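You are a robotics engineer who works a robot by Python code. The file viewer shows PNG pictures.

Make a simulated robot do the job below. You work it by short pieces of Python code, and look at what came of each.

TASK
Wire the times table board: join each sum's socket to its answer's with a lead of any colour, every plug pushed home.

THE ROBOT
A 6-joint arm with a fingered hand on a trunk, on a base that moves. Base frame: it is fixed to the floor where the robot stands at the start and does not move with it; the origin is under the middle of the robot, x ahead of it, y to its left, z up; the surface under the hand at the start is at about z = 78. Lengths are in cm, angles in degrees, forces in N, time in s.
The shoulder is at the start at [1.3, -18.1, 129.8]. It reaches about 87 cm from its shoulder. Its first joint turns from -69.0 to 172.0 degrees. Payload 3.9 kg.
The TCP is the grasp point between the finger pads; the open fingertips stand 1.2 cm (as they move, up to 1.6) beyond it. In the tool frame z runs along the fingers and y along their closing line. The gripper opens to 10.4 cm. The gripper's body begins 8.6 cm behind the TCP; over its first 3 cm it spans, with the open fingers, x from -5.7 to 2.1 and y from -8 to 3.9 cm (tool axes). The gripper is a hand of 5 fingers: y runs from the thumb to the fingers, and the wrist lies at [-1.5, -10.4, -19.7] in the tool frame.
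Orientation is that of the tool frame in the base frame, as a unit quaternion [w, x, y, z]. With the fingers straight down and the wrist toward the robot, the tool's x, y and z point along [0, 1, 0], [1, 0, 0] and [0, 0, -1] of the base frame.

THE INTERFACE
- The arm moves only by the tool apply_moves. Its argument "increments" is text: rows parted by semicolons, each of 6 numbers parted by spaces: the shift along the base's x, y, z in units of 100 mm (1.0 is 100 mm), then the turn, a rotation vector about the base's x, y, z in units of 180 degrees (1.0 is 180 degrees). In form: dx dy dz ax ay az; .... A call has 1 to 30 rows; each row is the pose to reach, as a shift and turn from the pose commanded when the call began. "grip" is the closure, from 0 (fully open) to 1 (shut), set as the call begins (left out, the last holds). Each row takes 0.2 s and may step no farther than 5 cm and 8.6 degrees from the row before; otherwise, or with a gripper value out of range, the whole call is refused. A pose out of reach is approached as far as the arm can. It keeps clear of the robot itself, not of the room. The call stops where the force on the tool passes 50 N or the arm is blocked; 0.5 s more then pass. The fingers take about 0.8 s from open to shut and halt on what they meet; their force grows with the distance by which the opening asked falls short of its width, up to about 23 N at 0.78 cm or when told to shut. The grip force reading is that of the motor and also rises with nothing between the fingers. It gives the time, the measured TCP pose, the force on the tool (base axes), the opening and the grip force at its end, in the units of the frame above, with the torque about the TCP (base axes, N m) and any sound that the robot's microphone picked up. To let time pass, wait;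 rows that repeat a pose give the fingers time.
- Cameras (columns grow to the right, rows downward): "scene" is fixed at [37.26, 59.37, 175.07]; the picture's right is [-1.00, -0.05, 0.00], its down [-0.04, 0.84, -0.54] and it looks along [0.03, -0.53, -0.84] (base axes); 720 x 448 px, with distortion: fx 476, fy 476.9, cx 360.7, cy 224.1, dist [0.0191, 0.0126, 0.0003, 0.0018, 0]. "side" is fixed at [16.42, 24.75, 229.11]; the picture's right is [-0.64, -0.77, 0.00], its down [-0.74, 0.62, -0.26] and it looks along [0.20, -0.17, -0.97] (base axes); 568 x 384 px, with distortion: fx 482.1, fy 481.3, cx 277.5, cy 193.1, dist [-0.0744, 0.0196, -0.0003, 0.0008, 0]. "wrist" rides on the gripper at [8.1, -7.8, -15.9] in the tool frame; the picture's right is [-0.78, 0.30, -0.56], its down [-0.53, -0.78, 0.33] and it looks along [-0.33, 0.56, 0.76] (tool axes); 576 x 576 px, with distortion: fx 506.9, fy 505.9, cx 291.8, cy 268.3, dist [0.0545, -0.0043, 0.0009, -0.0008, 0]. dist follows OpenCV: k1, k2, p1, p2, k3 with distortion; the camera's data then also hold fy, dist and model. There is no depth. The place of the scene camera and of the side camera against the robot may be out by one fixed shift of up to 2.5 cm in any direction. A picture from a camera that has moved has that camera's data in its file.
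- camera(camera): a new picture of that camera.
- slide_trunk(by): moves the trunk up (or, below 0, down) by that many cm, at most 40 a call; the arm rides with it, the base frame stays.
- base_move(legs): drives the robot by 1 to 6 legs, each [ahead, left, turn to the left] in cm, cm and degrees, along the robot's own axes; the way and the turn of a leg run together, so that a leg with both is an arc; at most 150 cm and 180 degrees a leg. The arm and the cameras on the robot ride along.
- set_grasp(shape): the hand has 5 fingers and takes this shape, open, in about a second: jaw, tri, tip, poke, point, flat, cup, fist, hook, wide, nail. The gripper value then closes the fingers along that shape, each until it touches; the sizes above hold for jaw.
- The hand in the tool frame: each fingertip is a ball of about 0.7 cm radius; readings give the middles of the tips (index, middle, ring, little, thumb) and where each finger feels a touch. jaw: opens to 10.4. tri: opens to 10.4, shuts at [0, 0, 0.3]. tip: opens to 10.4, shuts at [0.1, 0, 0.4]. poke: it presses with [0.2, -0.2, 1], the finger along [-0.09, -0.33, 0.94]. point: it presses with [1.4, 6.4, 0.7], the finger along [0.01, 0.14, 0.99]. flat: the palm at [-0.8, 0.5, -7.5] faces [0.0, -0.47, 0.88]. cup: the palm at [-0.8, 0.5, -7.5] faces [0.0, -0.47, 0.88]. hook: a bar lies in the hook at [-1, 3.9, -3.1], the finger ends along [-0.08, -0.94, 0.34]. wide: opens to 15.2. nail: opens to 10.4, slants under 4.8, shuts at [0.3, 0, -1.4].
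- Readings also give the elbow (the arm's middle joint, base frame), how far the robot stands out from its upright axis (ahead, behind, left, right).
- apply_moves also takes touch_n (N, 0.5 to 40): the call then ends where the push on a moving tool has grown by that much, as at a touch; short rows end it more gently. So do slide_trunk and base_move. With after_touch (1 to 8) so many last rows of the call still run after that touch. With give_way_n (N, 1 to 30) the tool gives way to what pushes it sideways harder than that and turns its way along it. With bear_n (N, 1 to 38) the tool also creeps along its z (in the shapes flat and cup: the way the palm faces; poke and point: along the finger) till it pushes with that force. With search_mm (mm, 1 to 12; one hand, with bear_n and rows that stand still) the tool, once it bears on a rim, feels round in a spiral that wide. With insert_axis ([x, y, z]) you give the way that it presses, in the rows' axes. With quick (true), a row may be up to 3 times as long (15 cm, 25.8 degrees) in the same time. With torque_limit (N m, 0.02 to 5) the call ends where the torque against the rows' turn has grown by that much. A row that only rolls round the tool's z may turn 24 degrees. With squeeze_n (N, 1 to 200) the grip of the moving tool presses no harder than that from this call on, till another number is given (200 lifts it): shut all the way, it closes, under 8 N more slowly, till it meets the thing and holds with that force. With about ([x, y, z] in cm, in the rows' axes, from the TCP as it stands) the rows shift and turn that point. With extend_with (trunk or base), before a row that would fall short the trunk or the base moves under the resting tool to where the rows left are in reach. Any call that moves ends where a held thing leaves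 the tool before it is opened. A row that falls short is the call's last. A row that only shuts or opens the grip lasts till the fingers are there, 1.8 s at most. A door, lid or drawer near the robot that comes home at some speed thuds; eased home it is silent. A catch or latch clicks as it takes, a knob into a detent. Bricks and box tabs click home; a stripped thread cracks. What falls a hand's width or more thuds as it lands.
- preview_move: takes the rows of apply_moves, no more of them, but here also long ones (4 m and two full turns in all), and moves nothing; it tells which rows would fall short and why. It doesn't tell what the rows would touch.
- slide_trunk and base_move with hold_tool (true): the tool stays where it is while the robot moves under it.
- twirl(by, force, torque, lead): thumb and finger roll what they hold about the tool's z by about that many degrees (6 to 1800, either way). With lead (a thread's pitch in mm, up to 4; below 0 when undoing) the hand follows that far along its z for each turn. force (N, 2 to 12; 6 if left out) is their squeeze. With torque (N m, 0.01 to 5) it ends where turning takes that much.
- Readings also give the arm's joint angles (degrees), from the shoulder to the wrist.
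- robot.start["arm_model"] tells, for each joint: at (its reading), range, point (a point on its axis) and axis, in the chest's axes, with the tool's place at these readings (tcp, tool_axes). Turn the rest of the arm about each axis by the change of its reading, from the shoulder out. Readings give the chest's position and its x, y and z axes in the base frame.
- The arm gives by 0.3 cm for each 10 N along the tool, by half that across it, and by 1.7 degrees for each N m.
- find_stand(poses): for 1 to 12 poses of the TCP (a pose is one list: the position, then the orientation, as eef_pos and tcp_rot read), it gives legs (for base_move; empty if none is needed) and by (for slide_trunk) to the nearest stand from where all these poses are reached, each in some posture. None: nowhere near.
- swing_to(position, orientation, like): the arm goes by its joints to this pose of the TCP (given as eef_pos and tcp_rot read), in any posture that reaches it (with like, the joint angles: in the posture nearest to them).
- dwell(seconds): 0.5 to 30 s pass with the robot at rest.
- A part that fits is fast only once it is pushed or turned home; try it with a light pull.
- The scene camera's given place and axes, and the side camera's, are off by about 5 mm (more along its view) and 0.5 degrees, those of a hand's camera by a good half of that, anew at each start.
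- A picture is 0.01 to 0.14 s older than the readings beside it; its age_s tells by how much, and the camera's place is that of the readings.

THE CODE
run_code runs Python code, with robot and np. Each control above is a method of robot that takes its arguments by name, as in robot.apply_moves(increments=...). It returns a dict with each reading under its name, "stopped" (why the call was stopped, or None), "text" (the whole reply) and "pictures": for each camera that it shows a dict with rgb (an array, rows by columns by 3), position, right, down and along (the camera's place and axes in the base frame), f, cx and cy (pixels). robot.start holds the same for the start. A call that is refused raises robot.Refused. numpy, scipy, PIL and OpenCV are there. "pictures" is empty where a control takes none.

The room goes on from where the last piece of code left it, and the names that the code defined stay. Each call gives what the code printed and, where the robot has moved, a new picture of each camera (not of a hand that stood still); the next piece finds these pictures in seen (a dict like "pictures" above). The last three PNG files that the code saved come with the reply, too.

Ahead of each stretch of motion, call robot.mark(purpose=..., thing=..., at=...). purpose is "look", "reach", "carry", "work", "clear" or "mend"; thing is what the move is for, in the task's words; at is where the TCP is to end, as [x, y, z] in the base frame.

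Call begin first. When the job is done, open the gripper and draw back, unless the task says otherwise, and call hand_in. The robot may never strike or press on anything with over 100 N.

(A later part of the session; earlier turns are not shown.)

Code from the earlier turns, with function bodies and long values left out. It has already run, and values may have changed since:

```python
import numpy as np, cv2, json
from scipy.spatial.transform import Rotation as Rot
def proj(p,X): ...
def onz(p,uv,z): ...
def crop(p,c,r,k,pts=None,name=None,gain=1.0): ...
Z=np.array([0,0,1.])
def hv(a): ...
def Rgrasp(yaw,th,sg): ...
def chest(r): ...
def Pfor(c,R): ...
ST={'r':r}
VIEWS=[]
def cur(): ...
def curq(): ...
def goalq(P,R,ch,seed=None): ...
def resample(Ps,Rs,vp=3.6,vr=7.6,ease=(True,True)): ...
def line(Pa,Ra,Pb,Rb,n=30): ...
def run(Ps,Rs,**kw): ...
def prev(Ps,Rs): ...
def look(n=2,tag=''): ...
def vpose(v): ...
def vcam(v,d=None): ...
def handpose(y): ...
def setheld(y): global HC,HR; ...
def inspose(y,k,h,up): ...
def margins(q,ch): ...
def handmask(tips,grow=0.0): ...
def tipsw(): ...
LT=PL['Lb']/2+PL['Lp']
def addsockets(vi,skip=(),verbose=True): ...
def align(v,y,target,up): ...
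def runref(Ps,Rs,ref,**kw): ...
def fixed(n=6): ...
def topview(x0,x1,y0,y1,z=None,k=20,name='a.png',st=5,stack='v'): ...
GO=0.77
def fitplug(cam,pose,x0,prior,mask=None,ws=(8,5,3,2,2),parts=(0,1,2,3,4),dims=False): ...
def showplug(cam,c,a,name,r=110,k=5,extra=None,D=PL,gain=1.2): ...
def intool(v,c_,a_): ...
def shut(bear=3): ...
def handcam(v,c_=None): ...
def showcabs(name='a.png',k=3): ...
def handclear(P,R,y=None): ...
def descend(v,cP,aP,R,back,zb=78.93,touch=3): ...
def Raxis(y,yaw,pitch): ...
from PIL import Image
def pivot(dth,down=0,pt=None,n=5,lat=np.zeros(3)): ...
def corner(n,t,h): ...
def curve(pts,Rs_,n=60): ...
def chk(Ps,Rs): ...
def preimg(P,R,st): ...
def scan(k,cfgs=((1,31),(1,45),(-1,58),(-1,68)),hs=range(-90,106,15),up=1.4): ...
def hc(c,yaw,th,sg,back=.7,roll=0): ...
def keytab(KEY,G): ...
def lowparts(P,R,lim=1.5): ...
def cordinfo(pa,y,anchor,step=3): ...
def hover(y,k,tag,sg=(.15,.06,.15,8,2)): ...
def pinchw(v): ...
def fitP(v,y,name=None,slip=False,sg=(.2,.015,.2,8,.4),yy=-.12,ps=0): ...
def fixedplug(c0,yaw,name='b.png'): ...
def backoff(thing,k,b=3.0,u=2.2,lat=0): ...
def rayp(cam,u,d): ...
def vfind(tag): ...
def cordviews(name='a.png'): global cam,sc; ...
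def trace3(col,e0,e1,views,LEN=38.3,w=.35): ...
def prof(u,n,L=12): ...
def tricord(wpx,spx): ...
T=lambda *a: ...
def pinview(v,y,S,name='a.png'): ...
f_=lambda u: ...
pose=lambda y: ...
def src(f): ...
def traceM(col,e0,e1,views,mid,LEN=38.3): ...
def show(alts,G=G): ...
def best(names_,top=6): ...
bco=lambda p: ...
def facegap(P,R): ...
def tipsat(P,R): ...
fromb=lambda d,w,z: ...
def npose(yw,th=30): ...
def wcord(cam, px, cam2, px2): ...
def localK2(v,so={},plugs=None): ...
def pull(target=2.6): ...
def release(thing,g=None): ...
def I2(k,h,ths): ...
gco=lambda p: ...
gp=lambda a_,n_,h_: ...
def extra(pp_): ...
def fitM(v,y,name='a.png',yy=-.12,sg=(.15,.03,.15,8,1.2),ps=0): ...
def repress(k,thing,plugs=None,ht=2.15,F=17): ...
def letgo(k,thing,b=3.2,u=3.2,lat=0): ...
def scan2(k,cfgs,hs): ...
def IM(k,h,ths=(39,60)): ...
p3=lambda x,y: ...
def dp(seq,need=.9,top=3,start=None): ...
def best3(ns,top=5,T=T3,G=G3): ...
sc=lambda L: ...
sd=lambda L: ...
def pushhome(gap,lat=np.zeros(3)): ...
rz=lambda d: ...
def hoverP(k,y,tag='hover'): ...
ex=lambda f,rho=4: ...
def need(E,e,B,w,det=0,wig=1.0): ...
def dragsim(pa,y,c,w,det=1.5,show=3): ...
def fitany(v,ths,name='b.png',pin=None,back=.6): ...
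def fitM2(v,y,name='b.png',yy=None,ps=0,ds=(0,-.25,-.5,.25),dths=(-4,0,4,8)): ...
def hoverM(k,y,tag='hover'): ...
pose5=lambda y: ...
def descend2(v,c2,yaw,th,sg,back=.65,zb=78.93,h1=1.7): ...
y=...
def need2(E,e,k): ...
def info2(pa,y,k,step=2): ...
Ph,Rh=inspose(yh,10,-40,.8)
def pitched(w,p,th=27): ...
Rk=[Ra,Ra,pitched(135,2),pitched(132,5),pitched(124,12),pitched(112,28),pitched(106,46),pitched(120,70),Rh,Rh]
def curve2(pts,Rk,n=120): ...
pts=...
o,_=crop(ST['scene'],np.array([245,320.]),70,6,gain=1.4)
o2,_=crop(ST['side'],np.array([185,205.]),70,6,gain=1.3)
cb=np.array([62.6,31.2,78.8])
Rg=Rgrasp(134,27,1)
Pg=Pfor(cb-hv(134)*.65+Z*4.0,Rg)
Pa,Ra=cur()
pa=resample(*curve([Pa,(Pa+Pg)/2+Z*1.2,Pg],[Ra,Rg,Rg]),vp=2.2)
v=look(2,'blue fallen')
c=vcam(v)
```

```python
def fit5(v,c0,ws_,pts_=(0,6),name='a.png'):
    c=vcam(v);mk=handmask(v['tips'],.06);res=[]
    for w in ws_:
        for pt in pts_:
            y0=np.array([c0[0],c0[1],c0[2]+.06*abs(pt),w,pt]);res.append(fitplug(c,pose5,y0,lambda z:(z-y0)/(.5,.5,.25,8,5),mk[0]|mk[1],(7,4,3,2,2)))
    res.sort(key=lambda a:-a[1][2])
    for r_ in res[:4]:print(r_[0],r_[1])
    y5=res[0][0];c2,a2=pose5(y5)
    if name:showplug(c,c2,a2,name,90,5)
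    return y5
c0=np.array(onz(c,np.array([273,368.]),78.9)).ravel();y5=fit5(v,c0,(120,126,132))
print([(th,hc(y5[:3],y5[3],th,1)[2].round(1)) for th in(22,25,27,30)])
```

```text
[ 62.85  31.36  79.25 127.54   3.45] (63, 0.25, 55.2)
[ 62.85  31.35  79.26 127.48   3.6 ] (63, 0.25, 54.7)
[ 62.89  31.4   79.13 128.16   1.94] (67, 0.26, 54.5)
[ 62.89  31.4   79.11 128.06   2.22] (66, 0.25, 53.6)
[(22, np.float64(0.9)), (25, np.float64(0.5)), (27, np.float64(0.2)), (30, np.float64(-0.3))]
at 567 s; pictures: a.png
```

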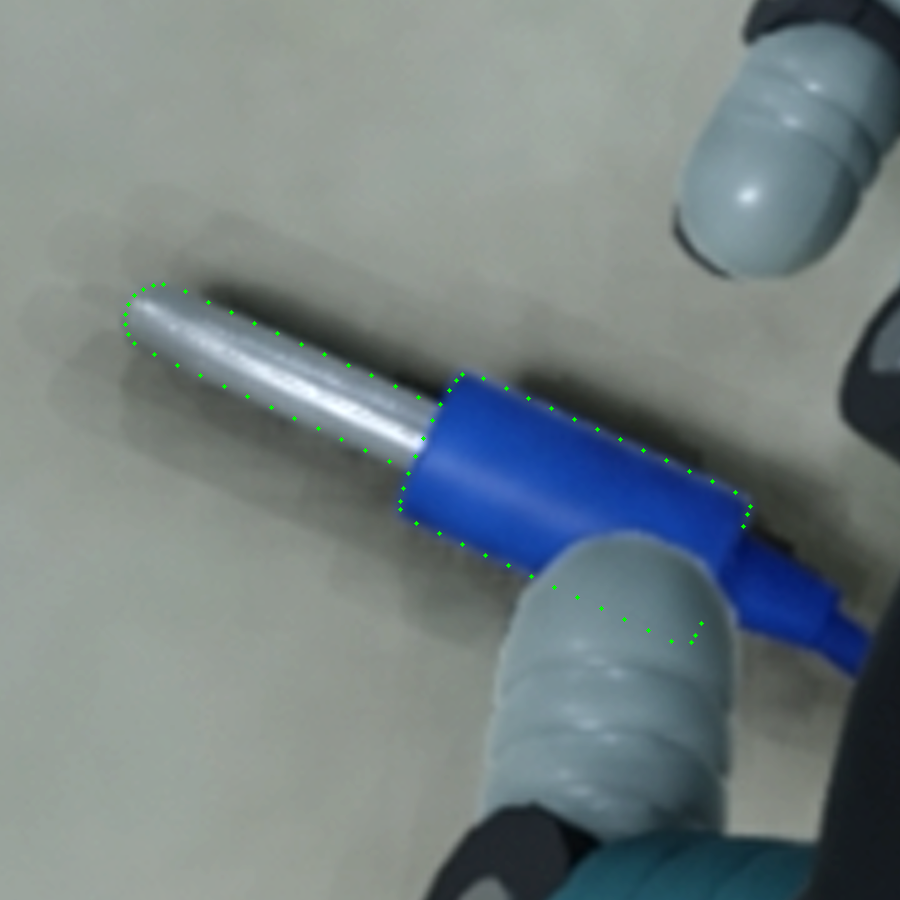

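```python
def descend2(v,c2,yaw,th,sg,back=.65,zb=78.93,h1=1.7,lev=3):
    R=Rgrasp(yaw,th,sg);ax=np.cross(-R[:,1],-Z);R=Rot.from_rotvec(ax/np.linalg.norm(ax)*np.radians(lev)).as_matrix()@R
    g=np.r_[c2[:2],zb]-hv(yaw)*back;P=Pfor(g,R);ref=vpose(v);print('clear',handclear(P,R).round(1),'y axis z',R[2,1].round(3))
    a=resample(*line(*ref,P+Z*h1,R),vp=.9,vr=5,ease=(True,False));hs=(1.1,.65,.42,.28,.17,.08,0)
    rr=runref(np.r_[a[0],[P+Z*h for h in hs]],np.r_[a[1],[R]*len(hs)],ref,touch_n=3);print(P,tipsw()[[0,4]].round(2).tolist());return rr
def depth(y):
    f_=np.array(ST['r']['fingertips']);m=(f_[0]+f_[4])/2;c_,a_=handpose(y);d=c_-m;n=np.array([-a_[2],0,a_[0]])*np.sign(a_[0]);print('axis beyond tips %.2f, centre ahead %.2f'%(d@n,d@a_))
c2=np.array([62.88,31.39,79.1])
rr=descend2(v,c2,130,23,1,back=.65)
if not rr['stopped'] or abs(tipsw()[0][2]-79)<.3:
    shut(4);v=look(2,'blue near held');y0=intool(v,c2,hv(130));t_=ST['r']['touch'];ym=(t_[0][1]+t_[4][1])/2;print(y0,ym)
    y=fitP(v,y0,'a.png',yy=ym,ps=0);setheld(y);depth(y)
```

```text
clear [ 0.1 11.1  0.8 10.4 10.7] y axis z 0.052
t 570.0 stop None P [63.25, 31.37, 77.53] F [0.4, 0.5, 0.5] T [-0.01, -0.01, -0.01] w 2.38 0.0 q [ 35.  21.  64.  58. -75. -29.]
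    touch : [None, None, None, None, [-0.17, -2.21, -0.82]]
    joints allow a turn about the tool's z of : [130.0, -20.0]
    stops so far : 1
[63.19 31.29 77.55] [[64.87, 32.27, 78.92], [61.84, 29.75, 78.91]]
t 572.2 stop None P [63.26, 31.49, 77.3] F [-1.8, -0.8, 3.2] T [-0.04, -0.02, -0.03] w 0.94 4.8 q [ 35.  21.  64.  58. -75. -30.]
    mean force : [-1.3, -0.71, 4.89]
    touch : [[0.43, 0.61, -1.43], None, None, None, [0.26, -0.77, -1.44]]
    joints allow a turn about the tool's z of : [130.0, -20.0]
    stops so far : 1
[0.39, 1.1, -1.37] [0.29, -1.34, -1.61] [[64.15874828283475, 32.009772258613836, 78.77006405414086], [62.39694970419233, 30.302566157762087, 78.82215145672643]]
[ 0.97 -0.14 -1.61 23.02 -0.12] -0.08000000000000002
in hand [ 1.   -0.09 -1.26 24.33 -0.04] (69, 0.48, 47.5) tip [ 4.97 -0.09  0.54]
axis beyond tips -0.06, centre ahead 0.70
at 572 s; pictures: scene, wrist, side, a.png
```

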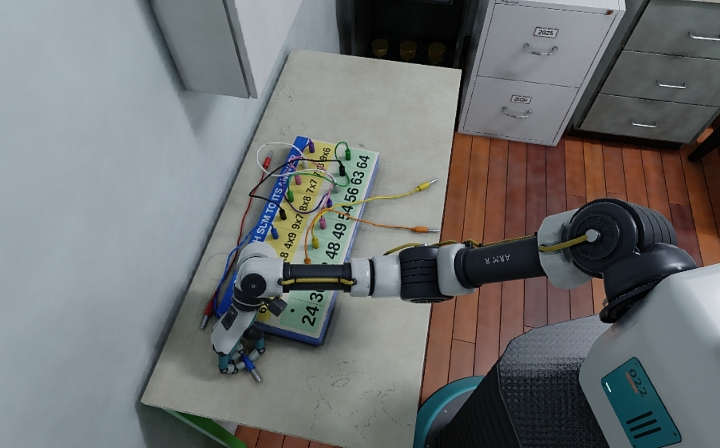

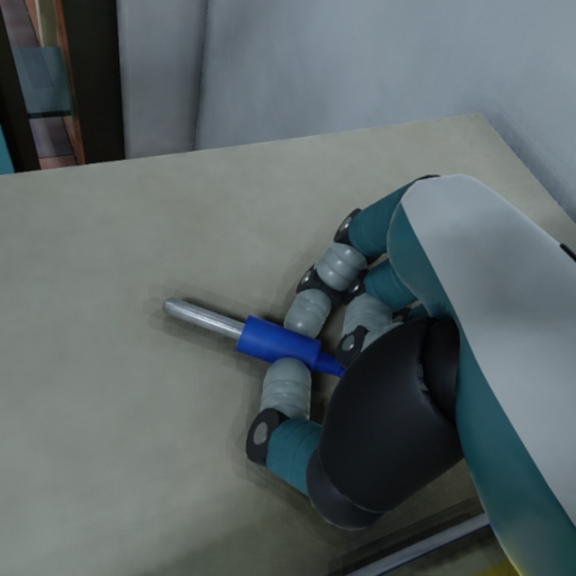

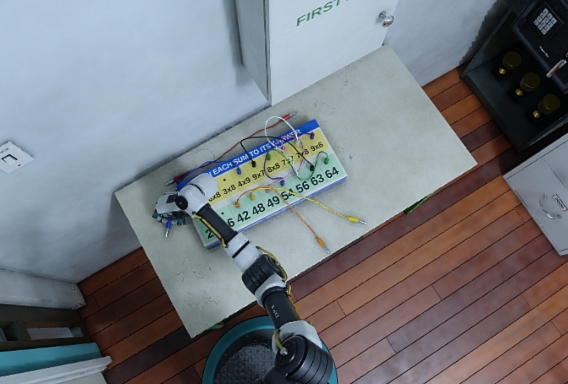

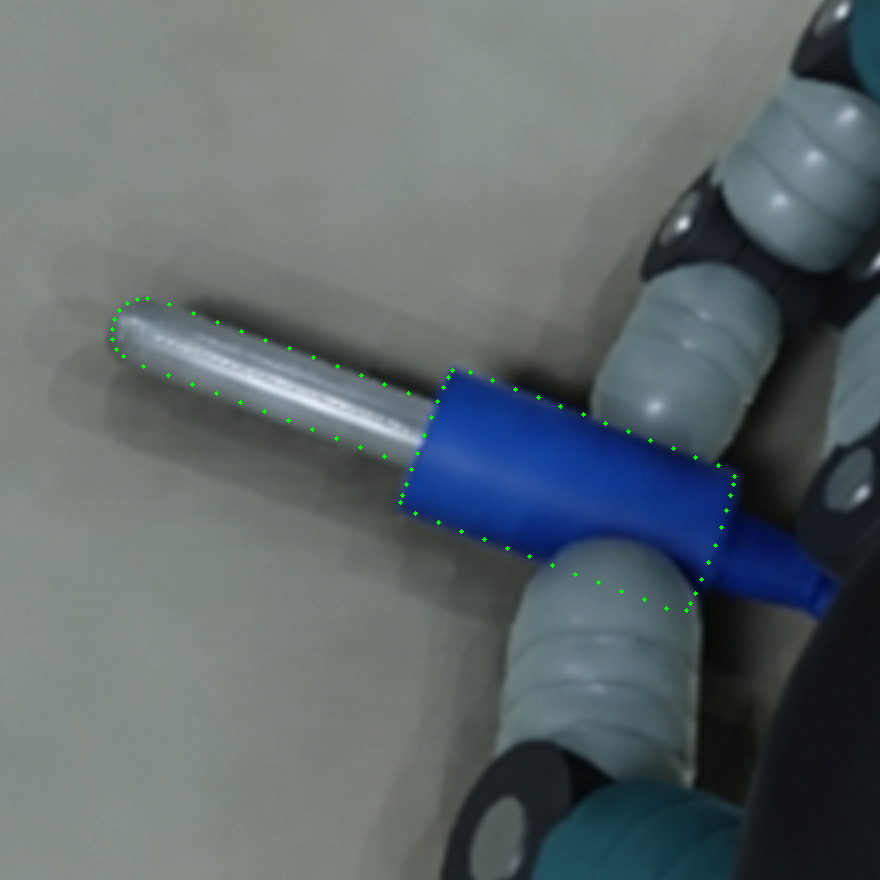

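```python
Pa,Ra=cur();c_,a_=handpose(y)
pitched=lambda w,p,th=24:Rot.from_rotvec(hv(w+90)*np.radians(p)).as_matrix()@Rgrasp(w,th,1)
R1=pitched(131,6);pa=resample(*curve2([Pa,Pa+Z*3,[63.2,30.6,86],[62.3,30.5,92]],[Ra,Ra,R1,R1]),vp=2.0);chk(*pa);info2(pa,y,3)
if 'every' in prev(*pa):
    robot.mark(purpose='carry',thing='blue plug to the 36 socket',at=[54.5,16.1,88.4])
    rr=run(*pa);fixed();o,_=crop(ST['scene'],np.array([245,300.]),75,6,gain=1.4);o2,_=crop(ST['side'],np.array([195,195.]),75,6,gain=1.3);Image.fromarray(np.hstack([o,o2])).save('a.png')
    v=look(2,'blue lifted');t_=ST['r']['touch'];y=fitP(v,y,None,yy=(t_[0][1]+t_[4][1])/2);depth(y)
```

```text
arm-table 9.6, arm-wall 13.5, arm-cab 21.0, arm-board 4.6, hand-table 0.5, hand-wall 11.1, hand-cab 29.0, hand-board 1.2, self 6.7, plugs 6.2, joint 22.3, -j6 75.2, elbow 64.1, det 30.5
hand [ 0.49 11.11  1.25 10.69 10.93] q end [ 38.  26.  87.  55. -93. -12.]
[63.3 31.5 78. ] exit [ 0.64 -0.77  0.02] need 33.2 brg 83 anchor in tool [-0.48 -0.69 -0.54] tipz 79.4 [ 0.5 11.1  1.2 10.7 10.9]
[63.3 31.4 81.3] exit [ 0.64 -0.77  0.03] need 31.8 brg 83 anchor in tool [-0.55 -0.71 -0.44] tipz 82.7 [ 3.8 11.1  2.1 12.  11.9]
[63.2 30.7 85.2] exit [ 0.65 -0.75  0.11] need 30.3 brg 83 anchor in tool [-0.63 -0.74 -0.22] tipz 86.2 [ 7.8 11.2  4.  14.6 14. ]
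[62.9 30.5 89.1] exit [ 0.65 -0.75  0.11] need 29.9 brg 84 anchor in tool [-0.68 -0.73 -0.08] tipz 90.1 [11.7 11.5  7.6 16.9 16. ]
[62.4 30.5 91.5] exit [ 0.65 -0.75  0.11] need 30.0 brg 85 anchor in tool [-0.71 -0.7   0.01] tipz 92.5 [14.1 12.   9.9 17.5 17.5]
10 rows; preview: every row is in reach
t 574.7 stop None P [62.2, 30.48, 91.89] F [0.7, 0.1, 0.0] T [0.02, -0.03, 0.03] w 0.88 5.4 q [ 38.  26.  88.  54. -94. -12.]
    touch : [[0.35, 0.56, -1.3], None, None, None, [0.28, -0.67, -1.39]]
    joints allow a turn about the tool's z of : [100.0, -60.0]
    stops so far : 1
in hand [ 0.93 -0.06 -1.1  23.23 -0.41] (70, 0.26, 50.4) tip [ 4.93 -0.09  0.61]
axis beyond tips 0.12, centre ahead 0.67
at 575 s; pictures: scene, wrist, side, a.png
```

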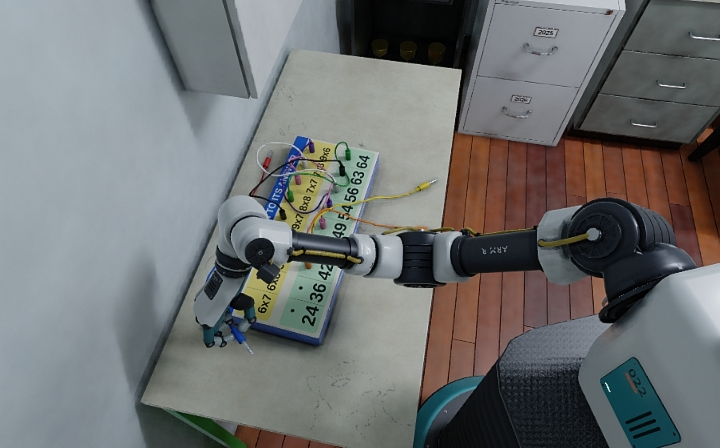

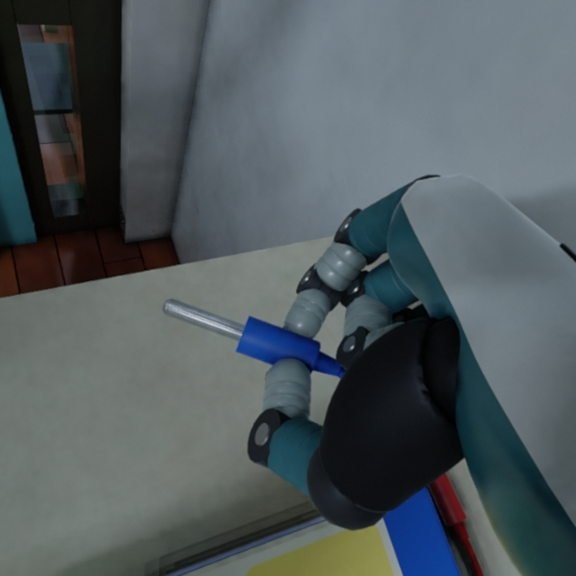

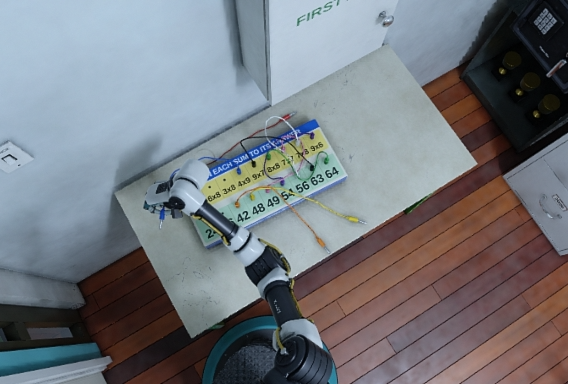

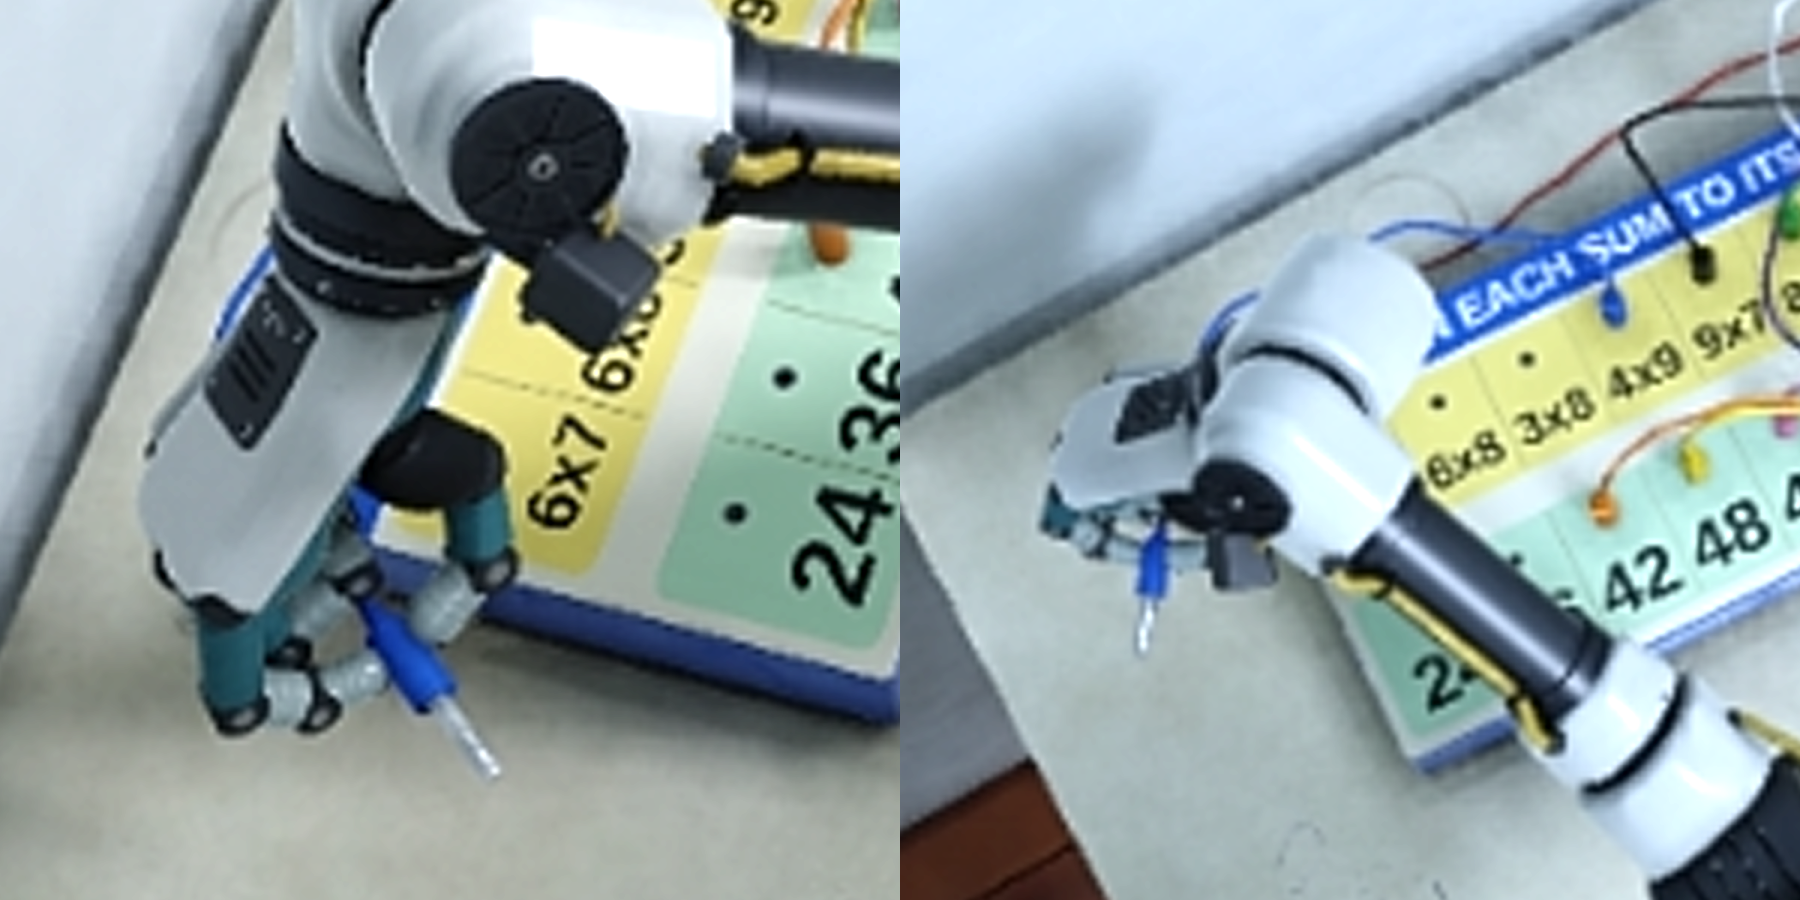

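```python
Pa,Ra=cur();c_,a_=handpose(y);yh=y.copy()
Ph,Rh=inspose(yh,10,-41,.8)
pts=[Pa,[56,34.5,91.3],[49.7,32.5,90.8],[45.3,26,90.5],[46.3,20,90.5],[50.5,17,90.4],Ph+Z*1.2,Ph]
Rk=[Ra,pitched(130,8),pitched(124,13),pitched(112,28),pitched(106,46),pitched(120,70),Rh,Rh]
pa=resample(*curve2(pts,Rk),vp=2.4,vr=7);chk(*pa);info2(pa,y,3,3)
m=margins(ST['qs'],chest(ST['r'])).min(0)
if 'every' in prev(*pa) and m[8]>2 and m[10]>3:
    rr=run(*pa)
    if not rr['stopped']:v,y,KL=hoverP(10,y);depth(y);fixed();showcabs('c.png')
```

```text
arm-table 9.8, arm-wall 14.5, arm-cab 21.7, arm-board 11.1, hand-table 5.8, hand-wall 12.7, hand-cab 29.6, hand-board 0.8, self 3.0, plugs 3.3, joint 5.1, -j6 37.0, elbow 89.2, det 6.6
hand [ 7.53 12.72  5.31  3.3   2.99] q end [-15.  26. 117. -23. -37. -24.]
[61.7 31.1 91.8] exit [ 0.66 -0.74  0.09] need 30.5 brg 86 anchor in tool [-0.73 -0.69  0.01] tipz 92.8 [14.4 12.7 10.4 17.9 17.8]
[56.6 34.4 91.4] exit [ 0.65 -0.75  0.12] need 33.6 brg 97 anchor in tool [-0.84 -0.54 -0.05] tipz 92.1 [14.  18.5 10.6 19.4 18.4]
[50.1 32.7 90.8] exit [ 0.56 -0.8   0.2 ] need 33.3 brg 110 anchor in tool [-0.97 -0.25 -0.02] tipz 91.2 [13.5 25.5  9.2 17.9 17.9]
[45.6 27.6 90.5] exit [ 0.39 -0.83  0.4 ] need 31.1 brg 123 anchor in tool [-0.97  0.15  0.18] tipz 89.9 [13.2 30.5  8.2 14.6 14.4]
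[46.  21.  90.5] exit [ 0.22 -0.72  0.66] need 27.1 brg 131 anchor in tool [-0.77  0.41  0.48] tipz 88.4 [13.  29.2  8.  11.3 10.8]
[48.6 17.9 90.5] exit [ 0.2  -0.47  0.86] need 24.7 brg 131 anchor in tool [-0.59  0.3   0.75] tipz 87.0 [12.7 27.2  7.7  8.7  8.6]
[51.7 16.6 90.4] exit [ 0.15 -0.21  0.97] need 23.5 brg 126 anchor in tool [-0.38  0.01  0.93] tipz 86.1 [12.3 25.5  7.3  6.3  6.1]
[54.3 15.9 90.1] exit [ 0.01 -0.01  1.  ] need 23.0 brg 120 anchor in tool [-0.14 -0.29  0.95] tipz 85.3 [ 9.3 23.8  6.7  4.5  3.8]
24 rows; preview: every row is in reach
t 580.7 stop None P [54.49, 15.9, 88.67] F [0.1, -0.3, -1.2] T [-0.04, 0.03, -0.01] w 0.88 4.8 q [-14.  25. 117. -22. -38. -26.]
    touch : [[0.34, 0.65, -1.32], None, None, None, [0.16, -0.7, -1.41]]
    joints allow a turn about the tool's z of : [10.0, -140.0]
    stops so far : 1
touch [0.34, 0.65, -1.32] [0.16, -0.7, -1.41] mid -0.02 tipsmid -0.09
in hand [ 0.8  -0.02 -1.02 24.58 -0.58] (63, 0.46, 44.8) tip [ 4.76 -0.06  0.79]
socket px off {2: [0.7, 3.2], 9: [1.6, 3.4], 10: [2.0, 3.5]}
42 [1.9 4.9] (41, 0.28, 34.3); 4x9 [1.4 3.1] (39, 0.36, 28.8); 
corr [-0.06 -0.07  0.12 -0.05  0.02 -0.06] res [[0.5, -0.3], [0.1, -0.0], [-0.2, 0.3], [-0.1, -0.4], [-0.2, 0.3]]
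tip-S [ 0.17 -0.    1.02] [ 0.01 -0.01 -1.  ]
axis beyond tips 0.21, centre ahead 0.72
at 581 s; pictures: scene, wrist, side, b.png, a.png, c.png
```

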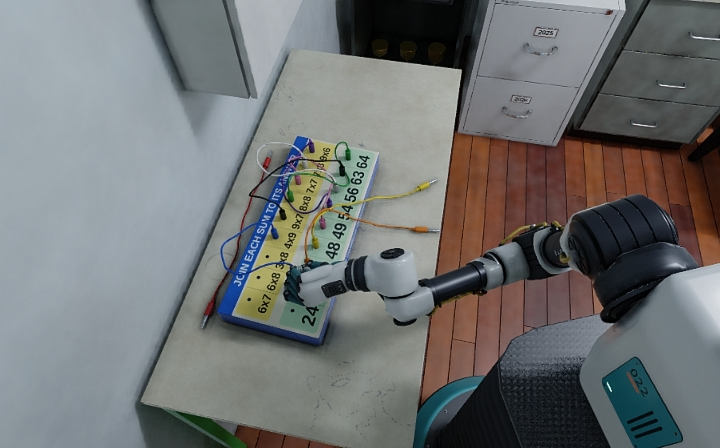

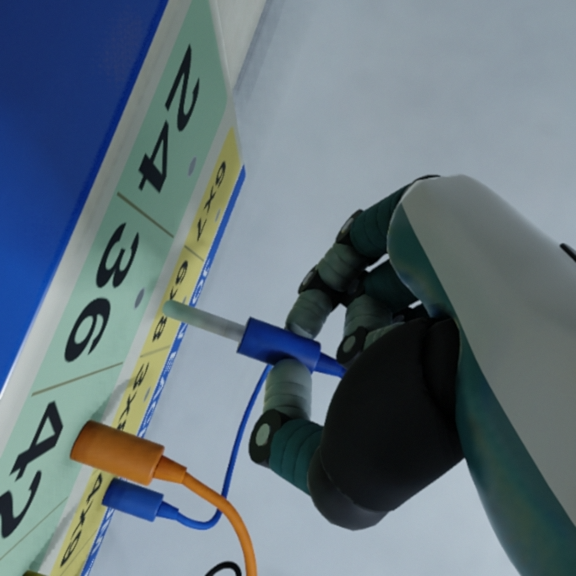

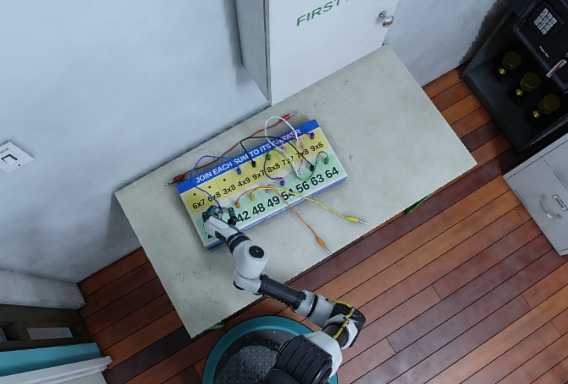

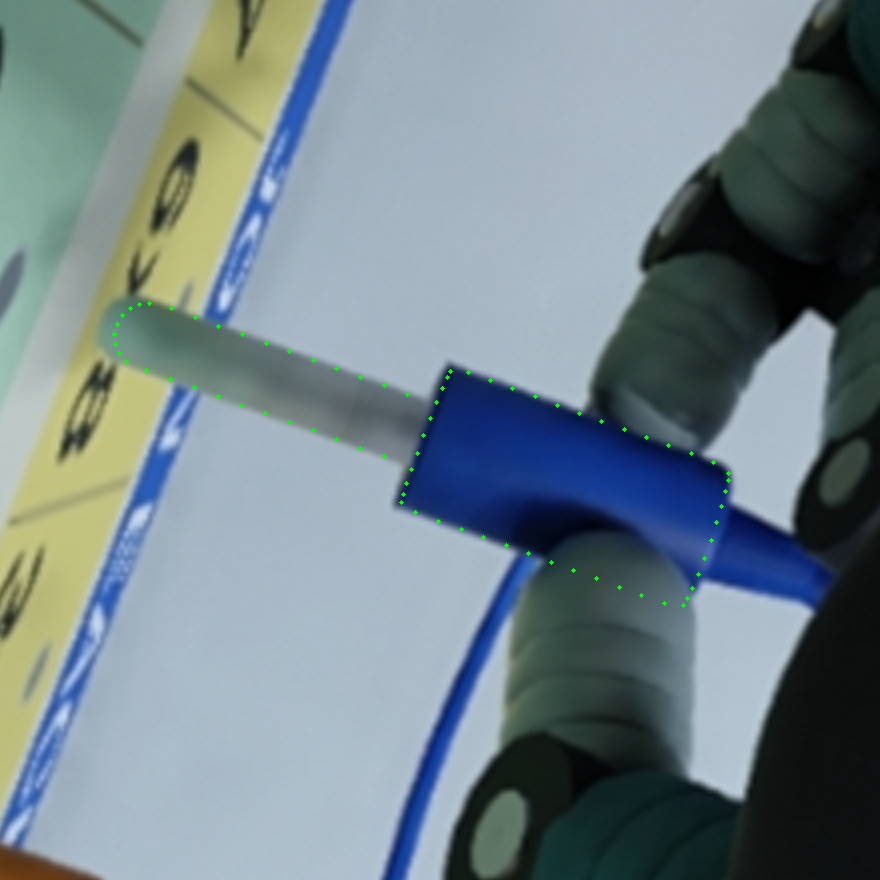

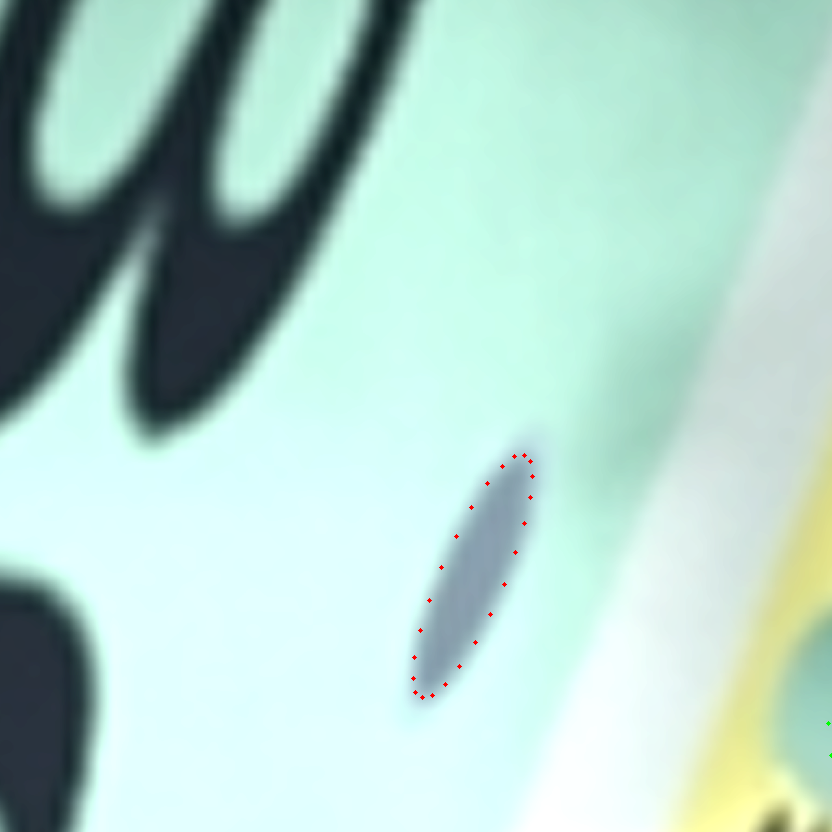

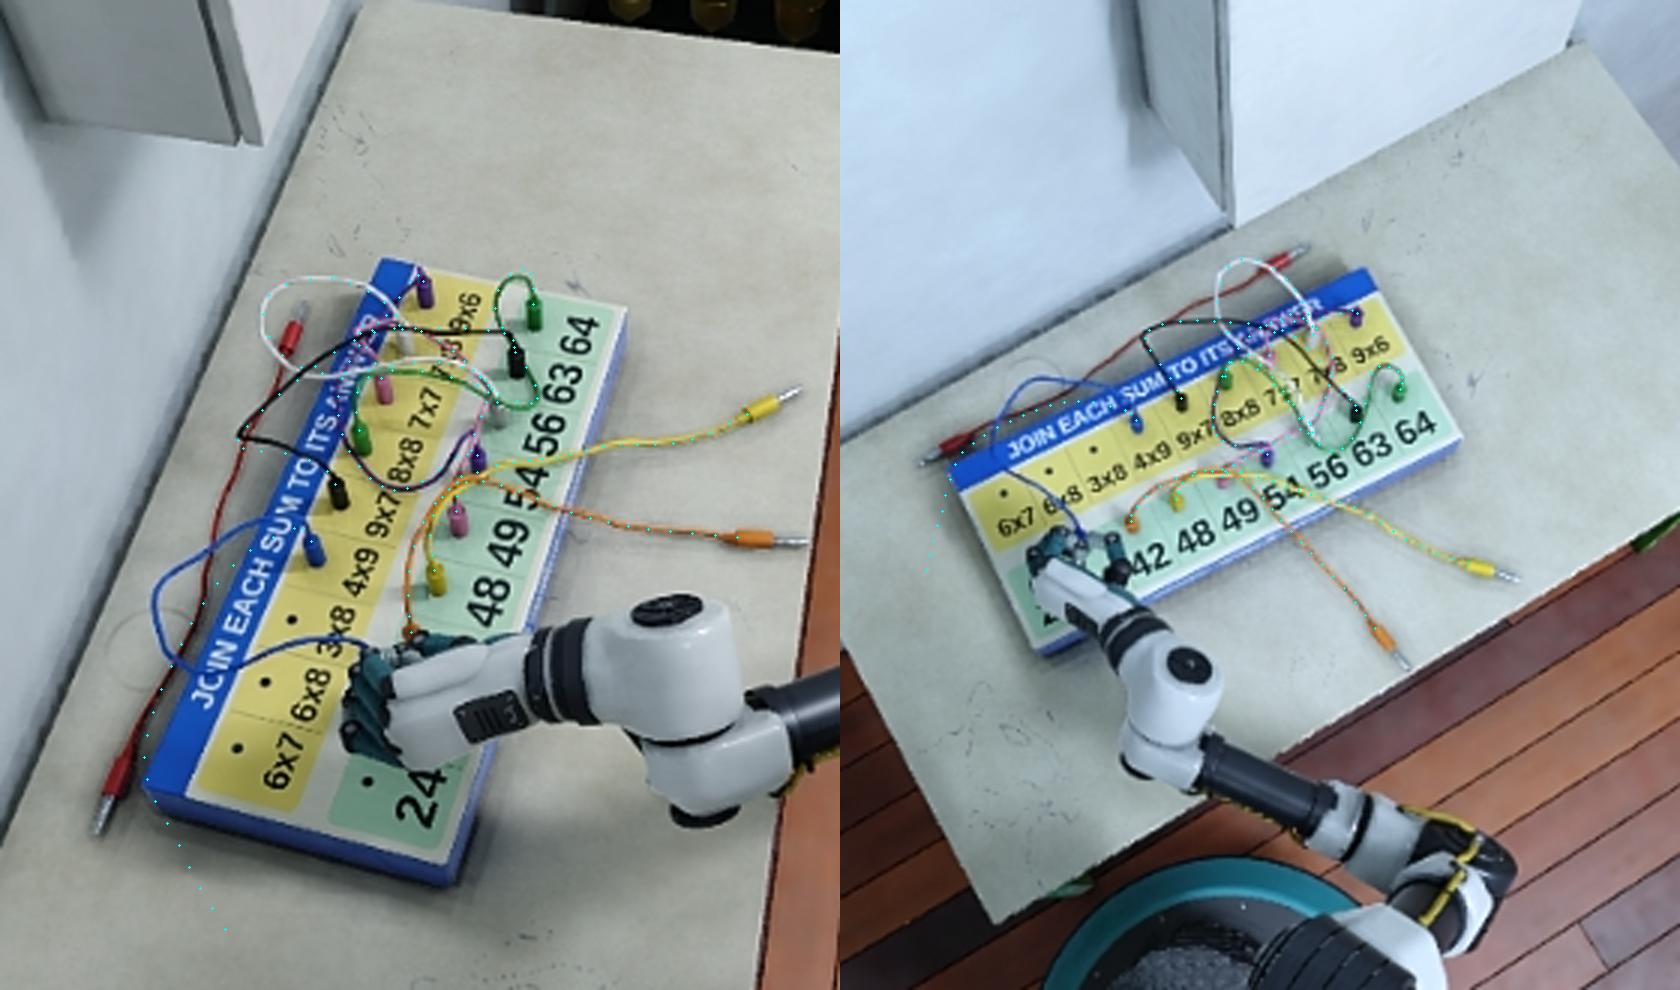

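```python
ya=np.array([.93,-.06,-1.1,23.2,0])
for yy,ps in((0,-.4),(-.05,-.4),(-.1,-.4),(-.15,-.4),(-.05,0),(-.05,-1),(-.1,0)):
    print(yy,ps,end=' ');fitP(v,ya,None,yy=yy,ps=ps)
y=fitP(v,ya,'b.png',yy=-.06,ps=-.4);pinview(v,y,KL[10]);depth(y)
```

```text
0 -0.4 in hand [ 0.8  -0.01 -1.   24.46 -0.6 ] (64, 0.42, 44.1) tip [ 4.76 -0.05  0.8 ]
-0.05 -0.4 in hand [ 0.83 -0.05 -1.08 24.46 -0.59] (63, 0.39, 46.8) tip [ 4.79 -0.1   0.72]
-0.1 -0.4 in hand [ 0.87 -0.1  -1.16 24.3  -0.58] (63, 0.39, 45.9) tip [ 4.83 -0.15  0.63]
-0.15 -0.4 in hand [ 0.92 -0.16 -1.25 23.09 -0.89] (69, 0.49, 46.5) tip [ 4.93 -0.22  0.45]
-0.05 0 in hand [ 0.83 -0.06 -1.09 24.97 -0.26] (65, 0.49, 44.5) tip [ 4.77 -0.08  0.75]
-0.05 -1 in hand [ 0.84 -0.06 -1.08 23.34 -1.16] (65, 0.39, 47.0) tip [ 4.84 -0.14  0.64]
-0.1 0 in hand [ 0.86 -0.1  -1.17 24.96 -0.2 ] (64, 0.46, 45.8) tip [ 4.81 -0.12  0.67]
in hand [ 0.84 -0.06 -1.1  24.4  -0.59] (64, 0.38, 46.5) tip [ 4.8  -0.11  0.69]
tip-S [0.06 0.03 1.02] [ 0.01 -0.01 -1.  ]
axis beyond tips 0.12, centre ahead 0.72
at 581 s; pictures: b.png, a.png
```

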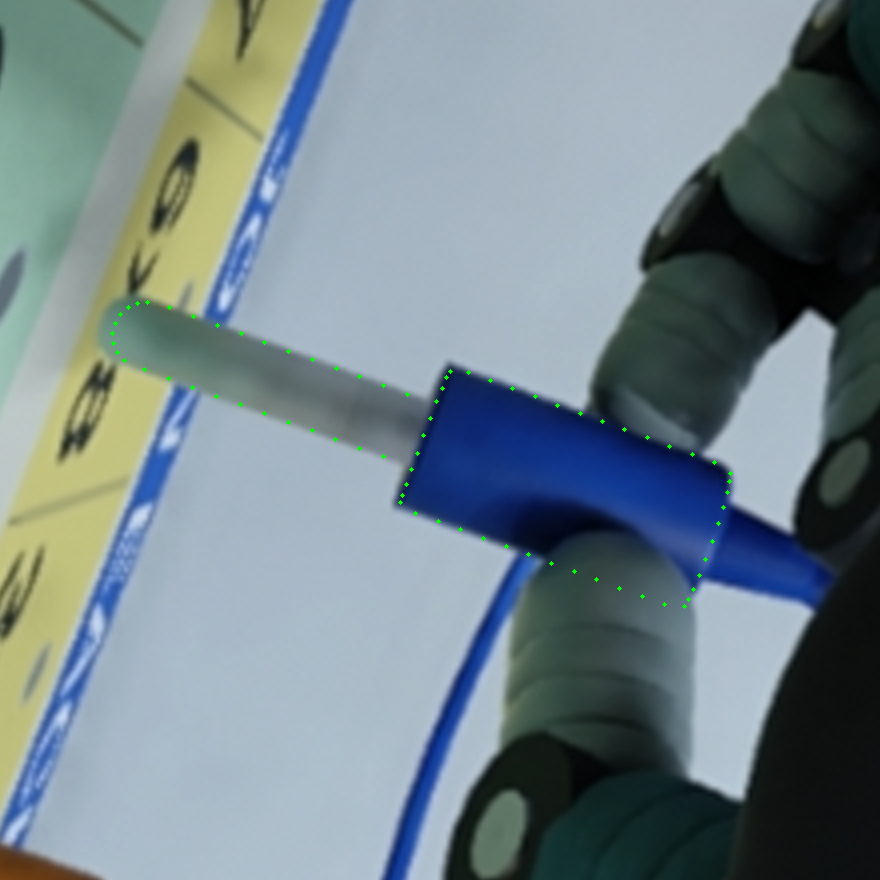

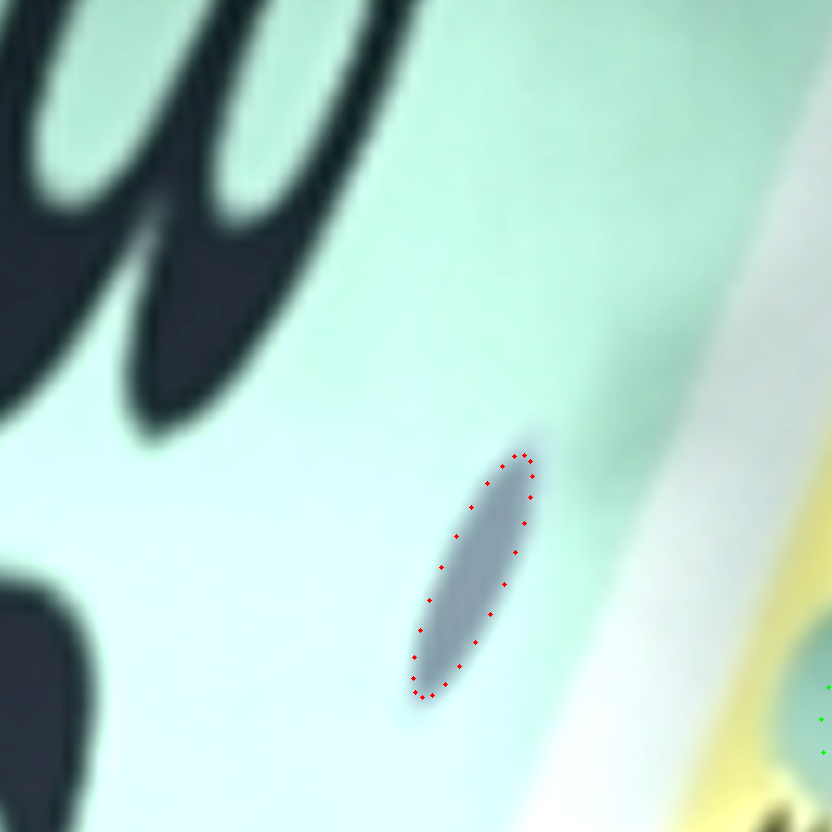

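```python
cam=handcam(v);mk=handmask(v['tips'],.06);res=[]
for yy in(-.05,-.09,-.13):
  for th in(21.5,23):
    y0=np.array([.93+(-.06-yy)*.75,yy,-1.1+(yy+.06)*1.7,th,-.6]);r_=fitplug(cam,handpose,y0,lambda z:(z-y0)/(.1,.015,.1,4,.5),mk[0],(3,2,2));res.append(r_);print(r_[0],r_[1],handpose(r_[0])[0]+handpose(r_[0])[1]*LT)
y=max(res,key=lambda a:a[1][2])[0];showplug(cam,*handpose(y),'b.png',110,4,gain=1.1);pinview(v,y,KL[10]);setheld(y)
```

```text
[ 0.86 -0.06 -1.07 22.47 -1.28] (66, 0.49, 44.2) [ 4.88 -0.16  0.59]
[ 0.86 -0.06 -1.07 22.52 -1.26] (65, 0.48, 43.7) [ 4.88 -0.15  0.6 ]
[ 0.89 -0.1  -1.15 22.39 -1.31] (69, 0.47, 45.3) [ 4.91 -0.2   0.51]
[ 0.89 -0.1  -1.14 22.44 -1.26] (68, 0.47, 46.0) [ 4.91 -0.2   0.52]
[ 0.92 -0.14 -1.22 22.12 -1.4 ] (70, 0.37, 47.6) [ 4.95 -0.25  0.42]
[ 0.92 -0.14 -1.22 22.2  -1.37] (70, 0.38, 47.7) [ 4.95 -0.24  0.42]
tip-S [-0.26  0.13  0.99] [-0.03  0.01 -1.  ]
at 581 s; pictures: b.png, a.png
```

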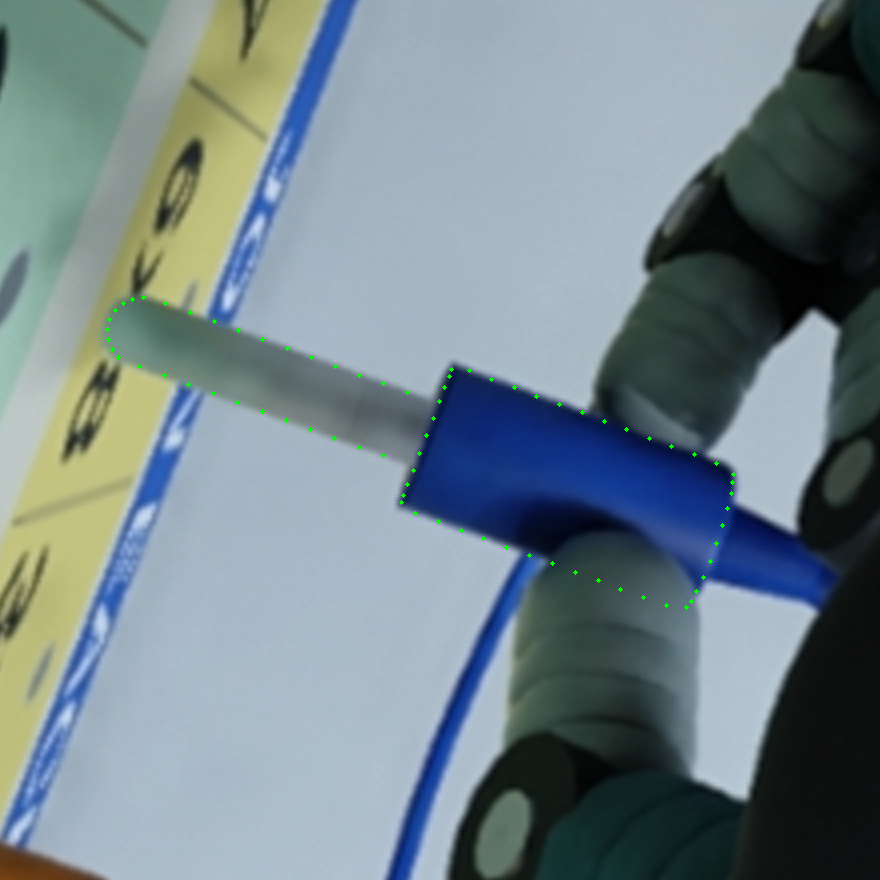

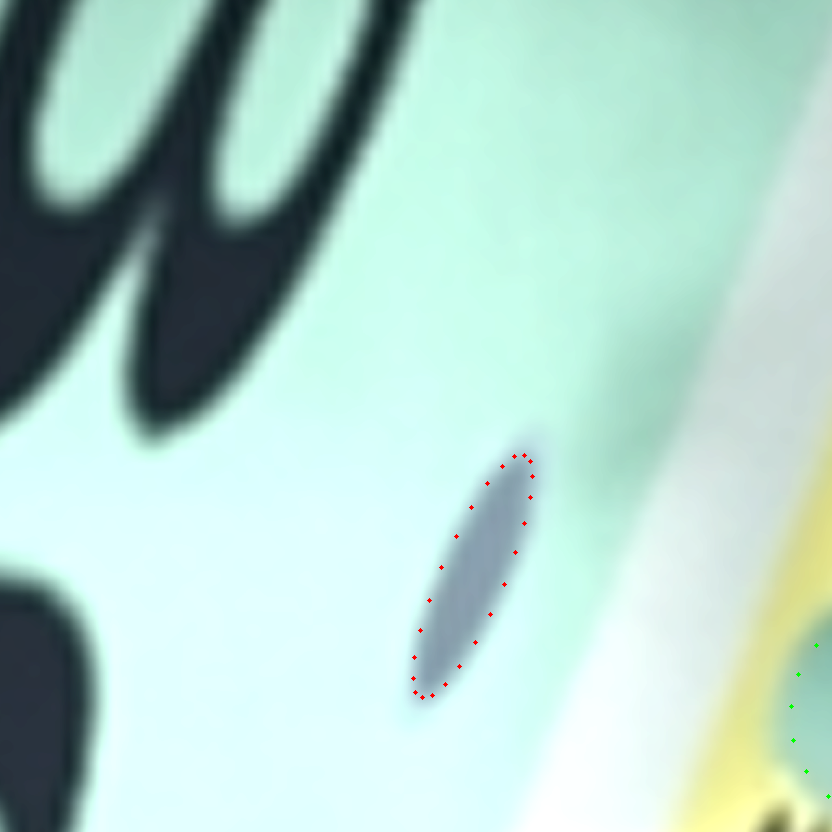

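```python
y=np.array([.88,-.07,-1.1,22.8,-.9]);setheld(y)
P_,R_,ref=align(v,y,KL[10],.25);print(P_-ref[0],handclear(P_-Z*3.5,R_).round(1),goalq(P_-Z*3.5,R_,chest(ST['r']),curq()).round())
robot.mark(purpose='work',thing='blue plug into the 36 socket',at=(P_-Z*3.3).round(1).tolist())
rr=runref(*resample(*line(*ref,P_,R_),vp=.6,vr=3),ref)
v=look(3,'over 36');so=addsockets(len(VIEWS)-1);KL=localK2(v,so);pinview(v,y,KL[10])
```

```text
[-0.   -0.06 -0.71] [ 3.3 23.7  1.3  1.7  3. ] [-15.  23. 108. -31. -29. -18.]
t 581.7 stop None P [54.61, 15.74, 87.99] F [0.2, 0.5, -0.8] T [0.01, -0.01, 0.01] w 0.88 5.0 q [-14.  24. 115. -25. -35. -24.]
    touch : [[0.34, 0.59, -1.34], None, None, None, [0.22, -0.68, -1.44]]
    joints allow a turn about the tool's z of : [0.0, -140.0]
    stops so far : 1
socket px off {9: [-1.1, -0.1], 10: [-0.3, -0.6]}

corr [ 0.05 -0.   -0.03 -0.04  0.02  0.01] res [[0.3, -0.1], [-0.3, 0.1]]
tip-S [-0.04 -0.06  0.33] [ 0.01 -0.01 -1.  ]
at 582 s; pictures: scene, wrist, side, a.png
```

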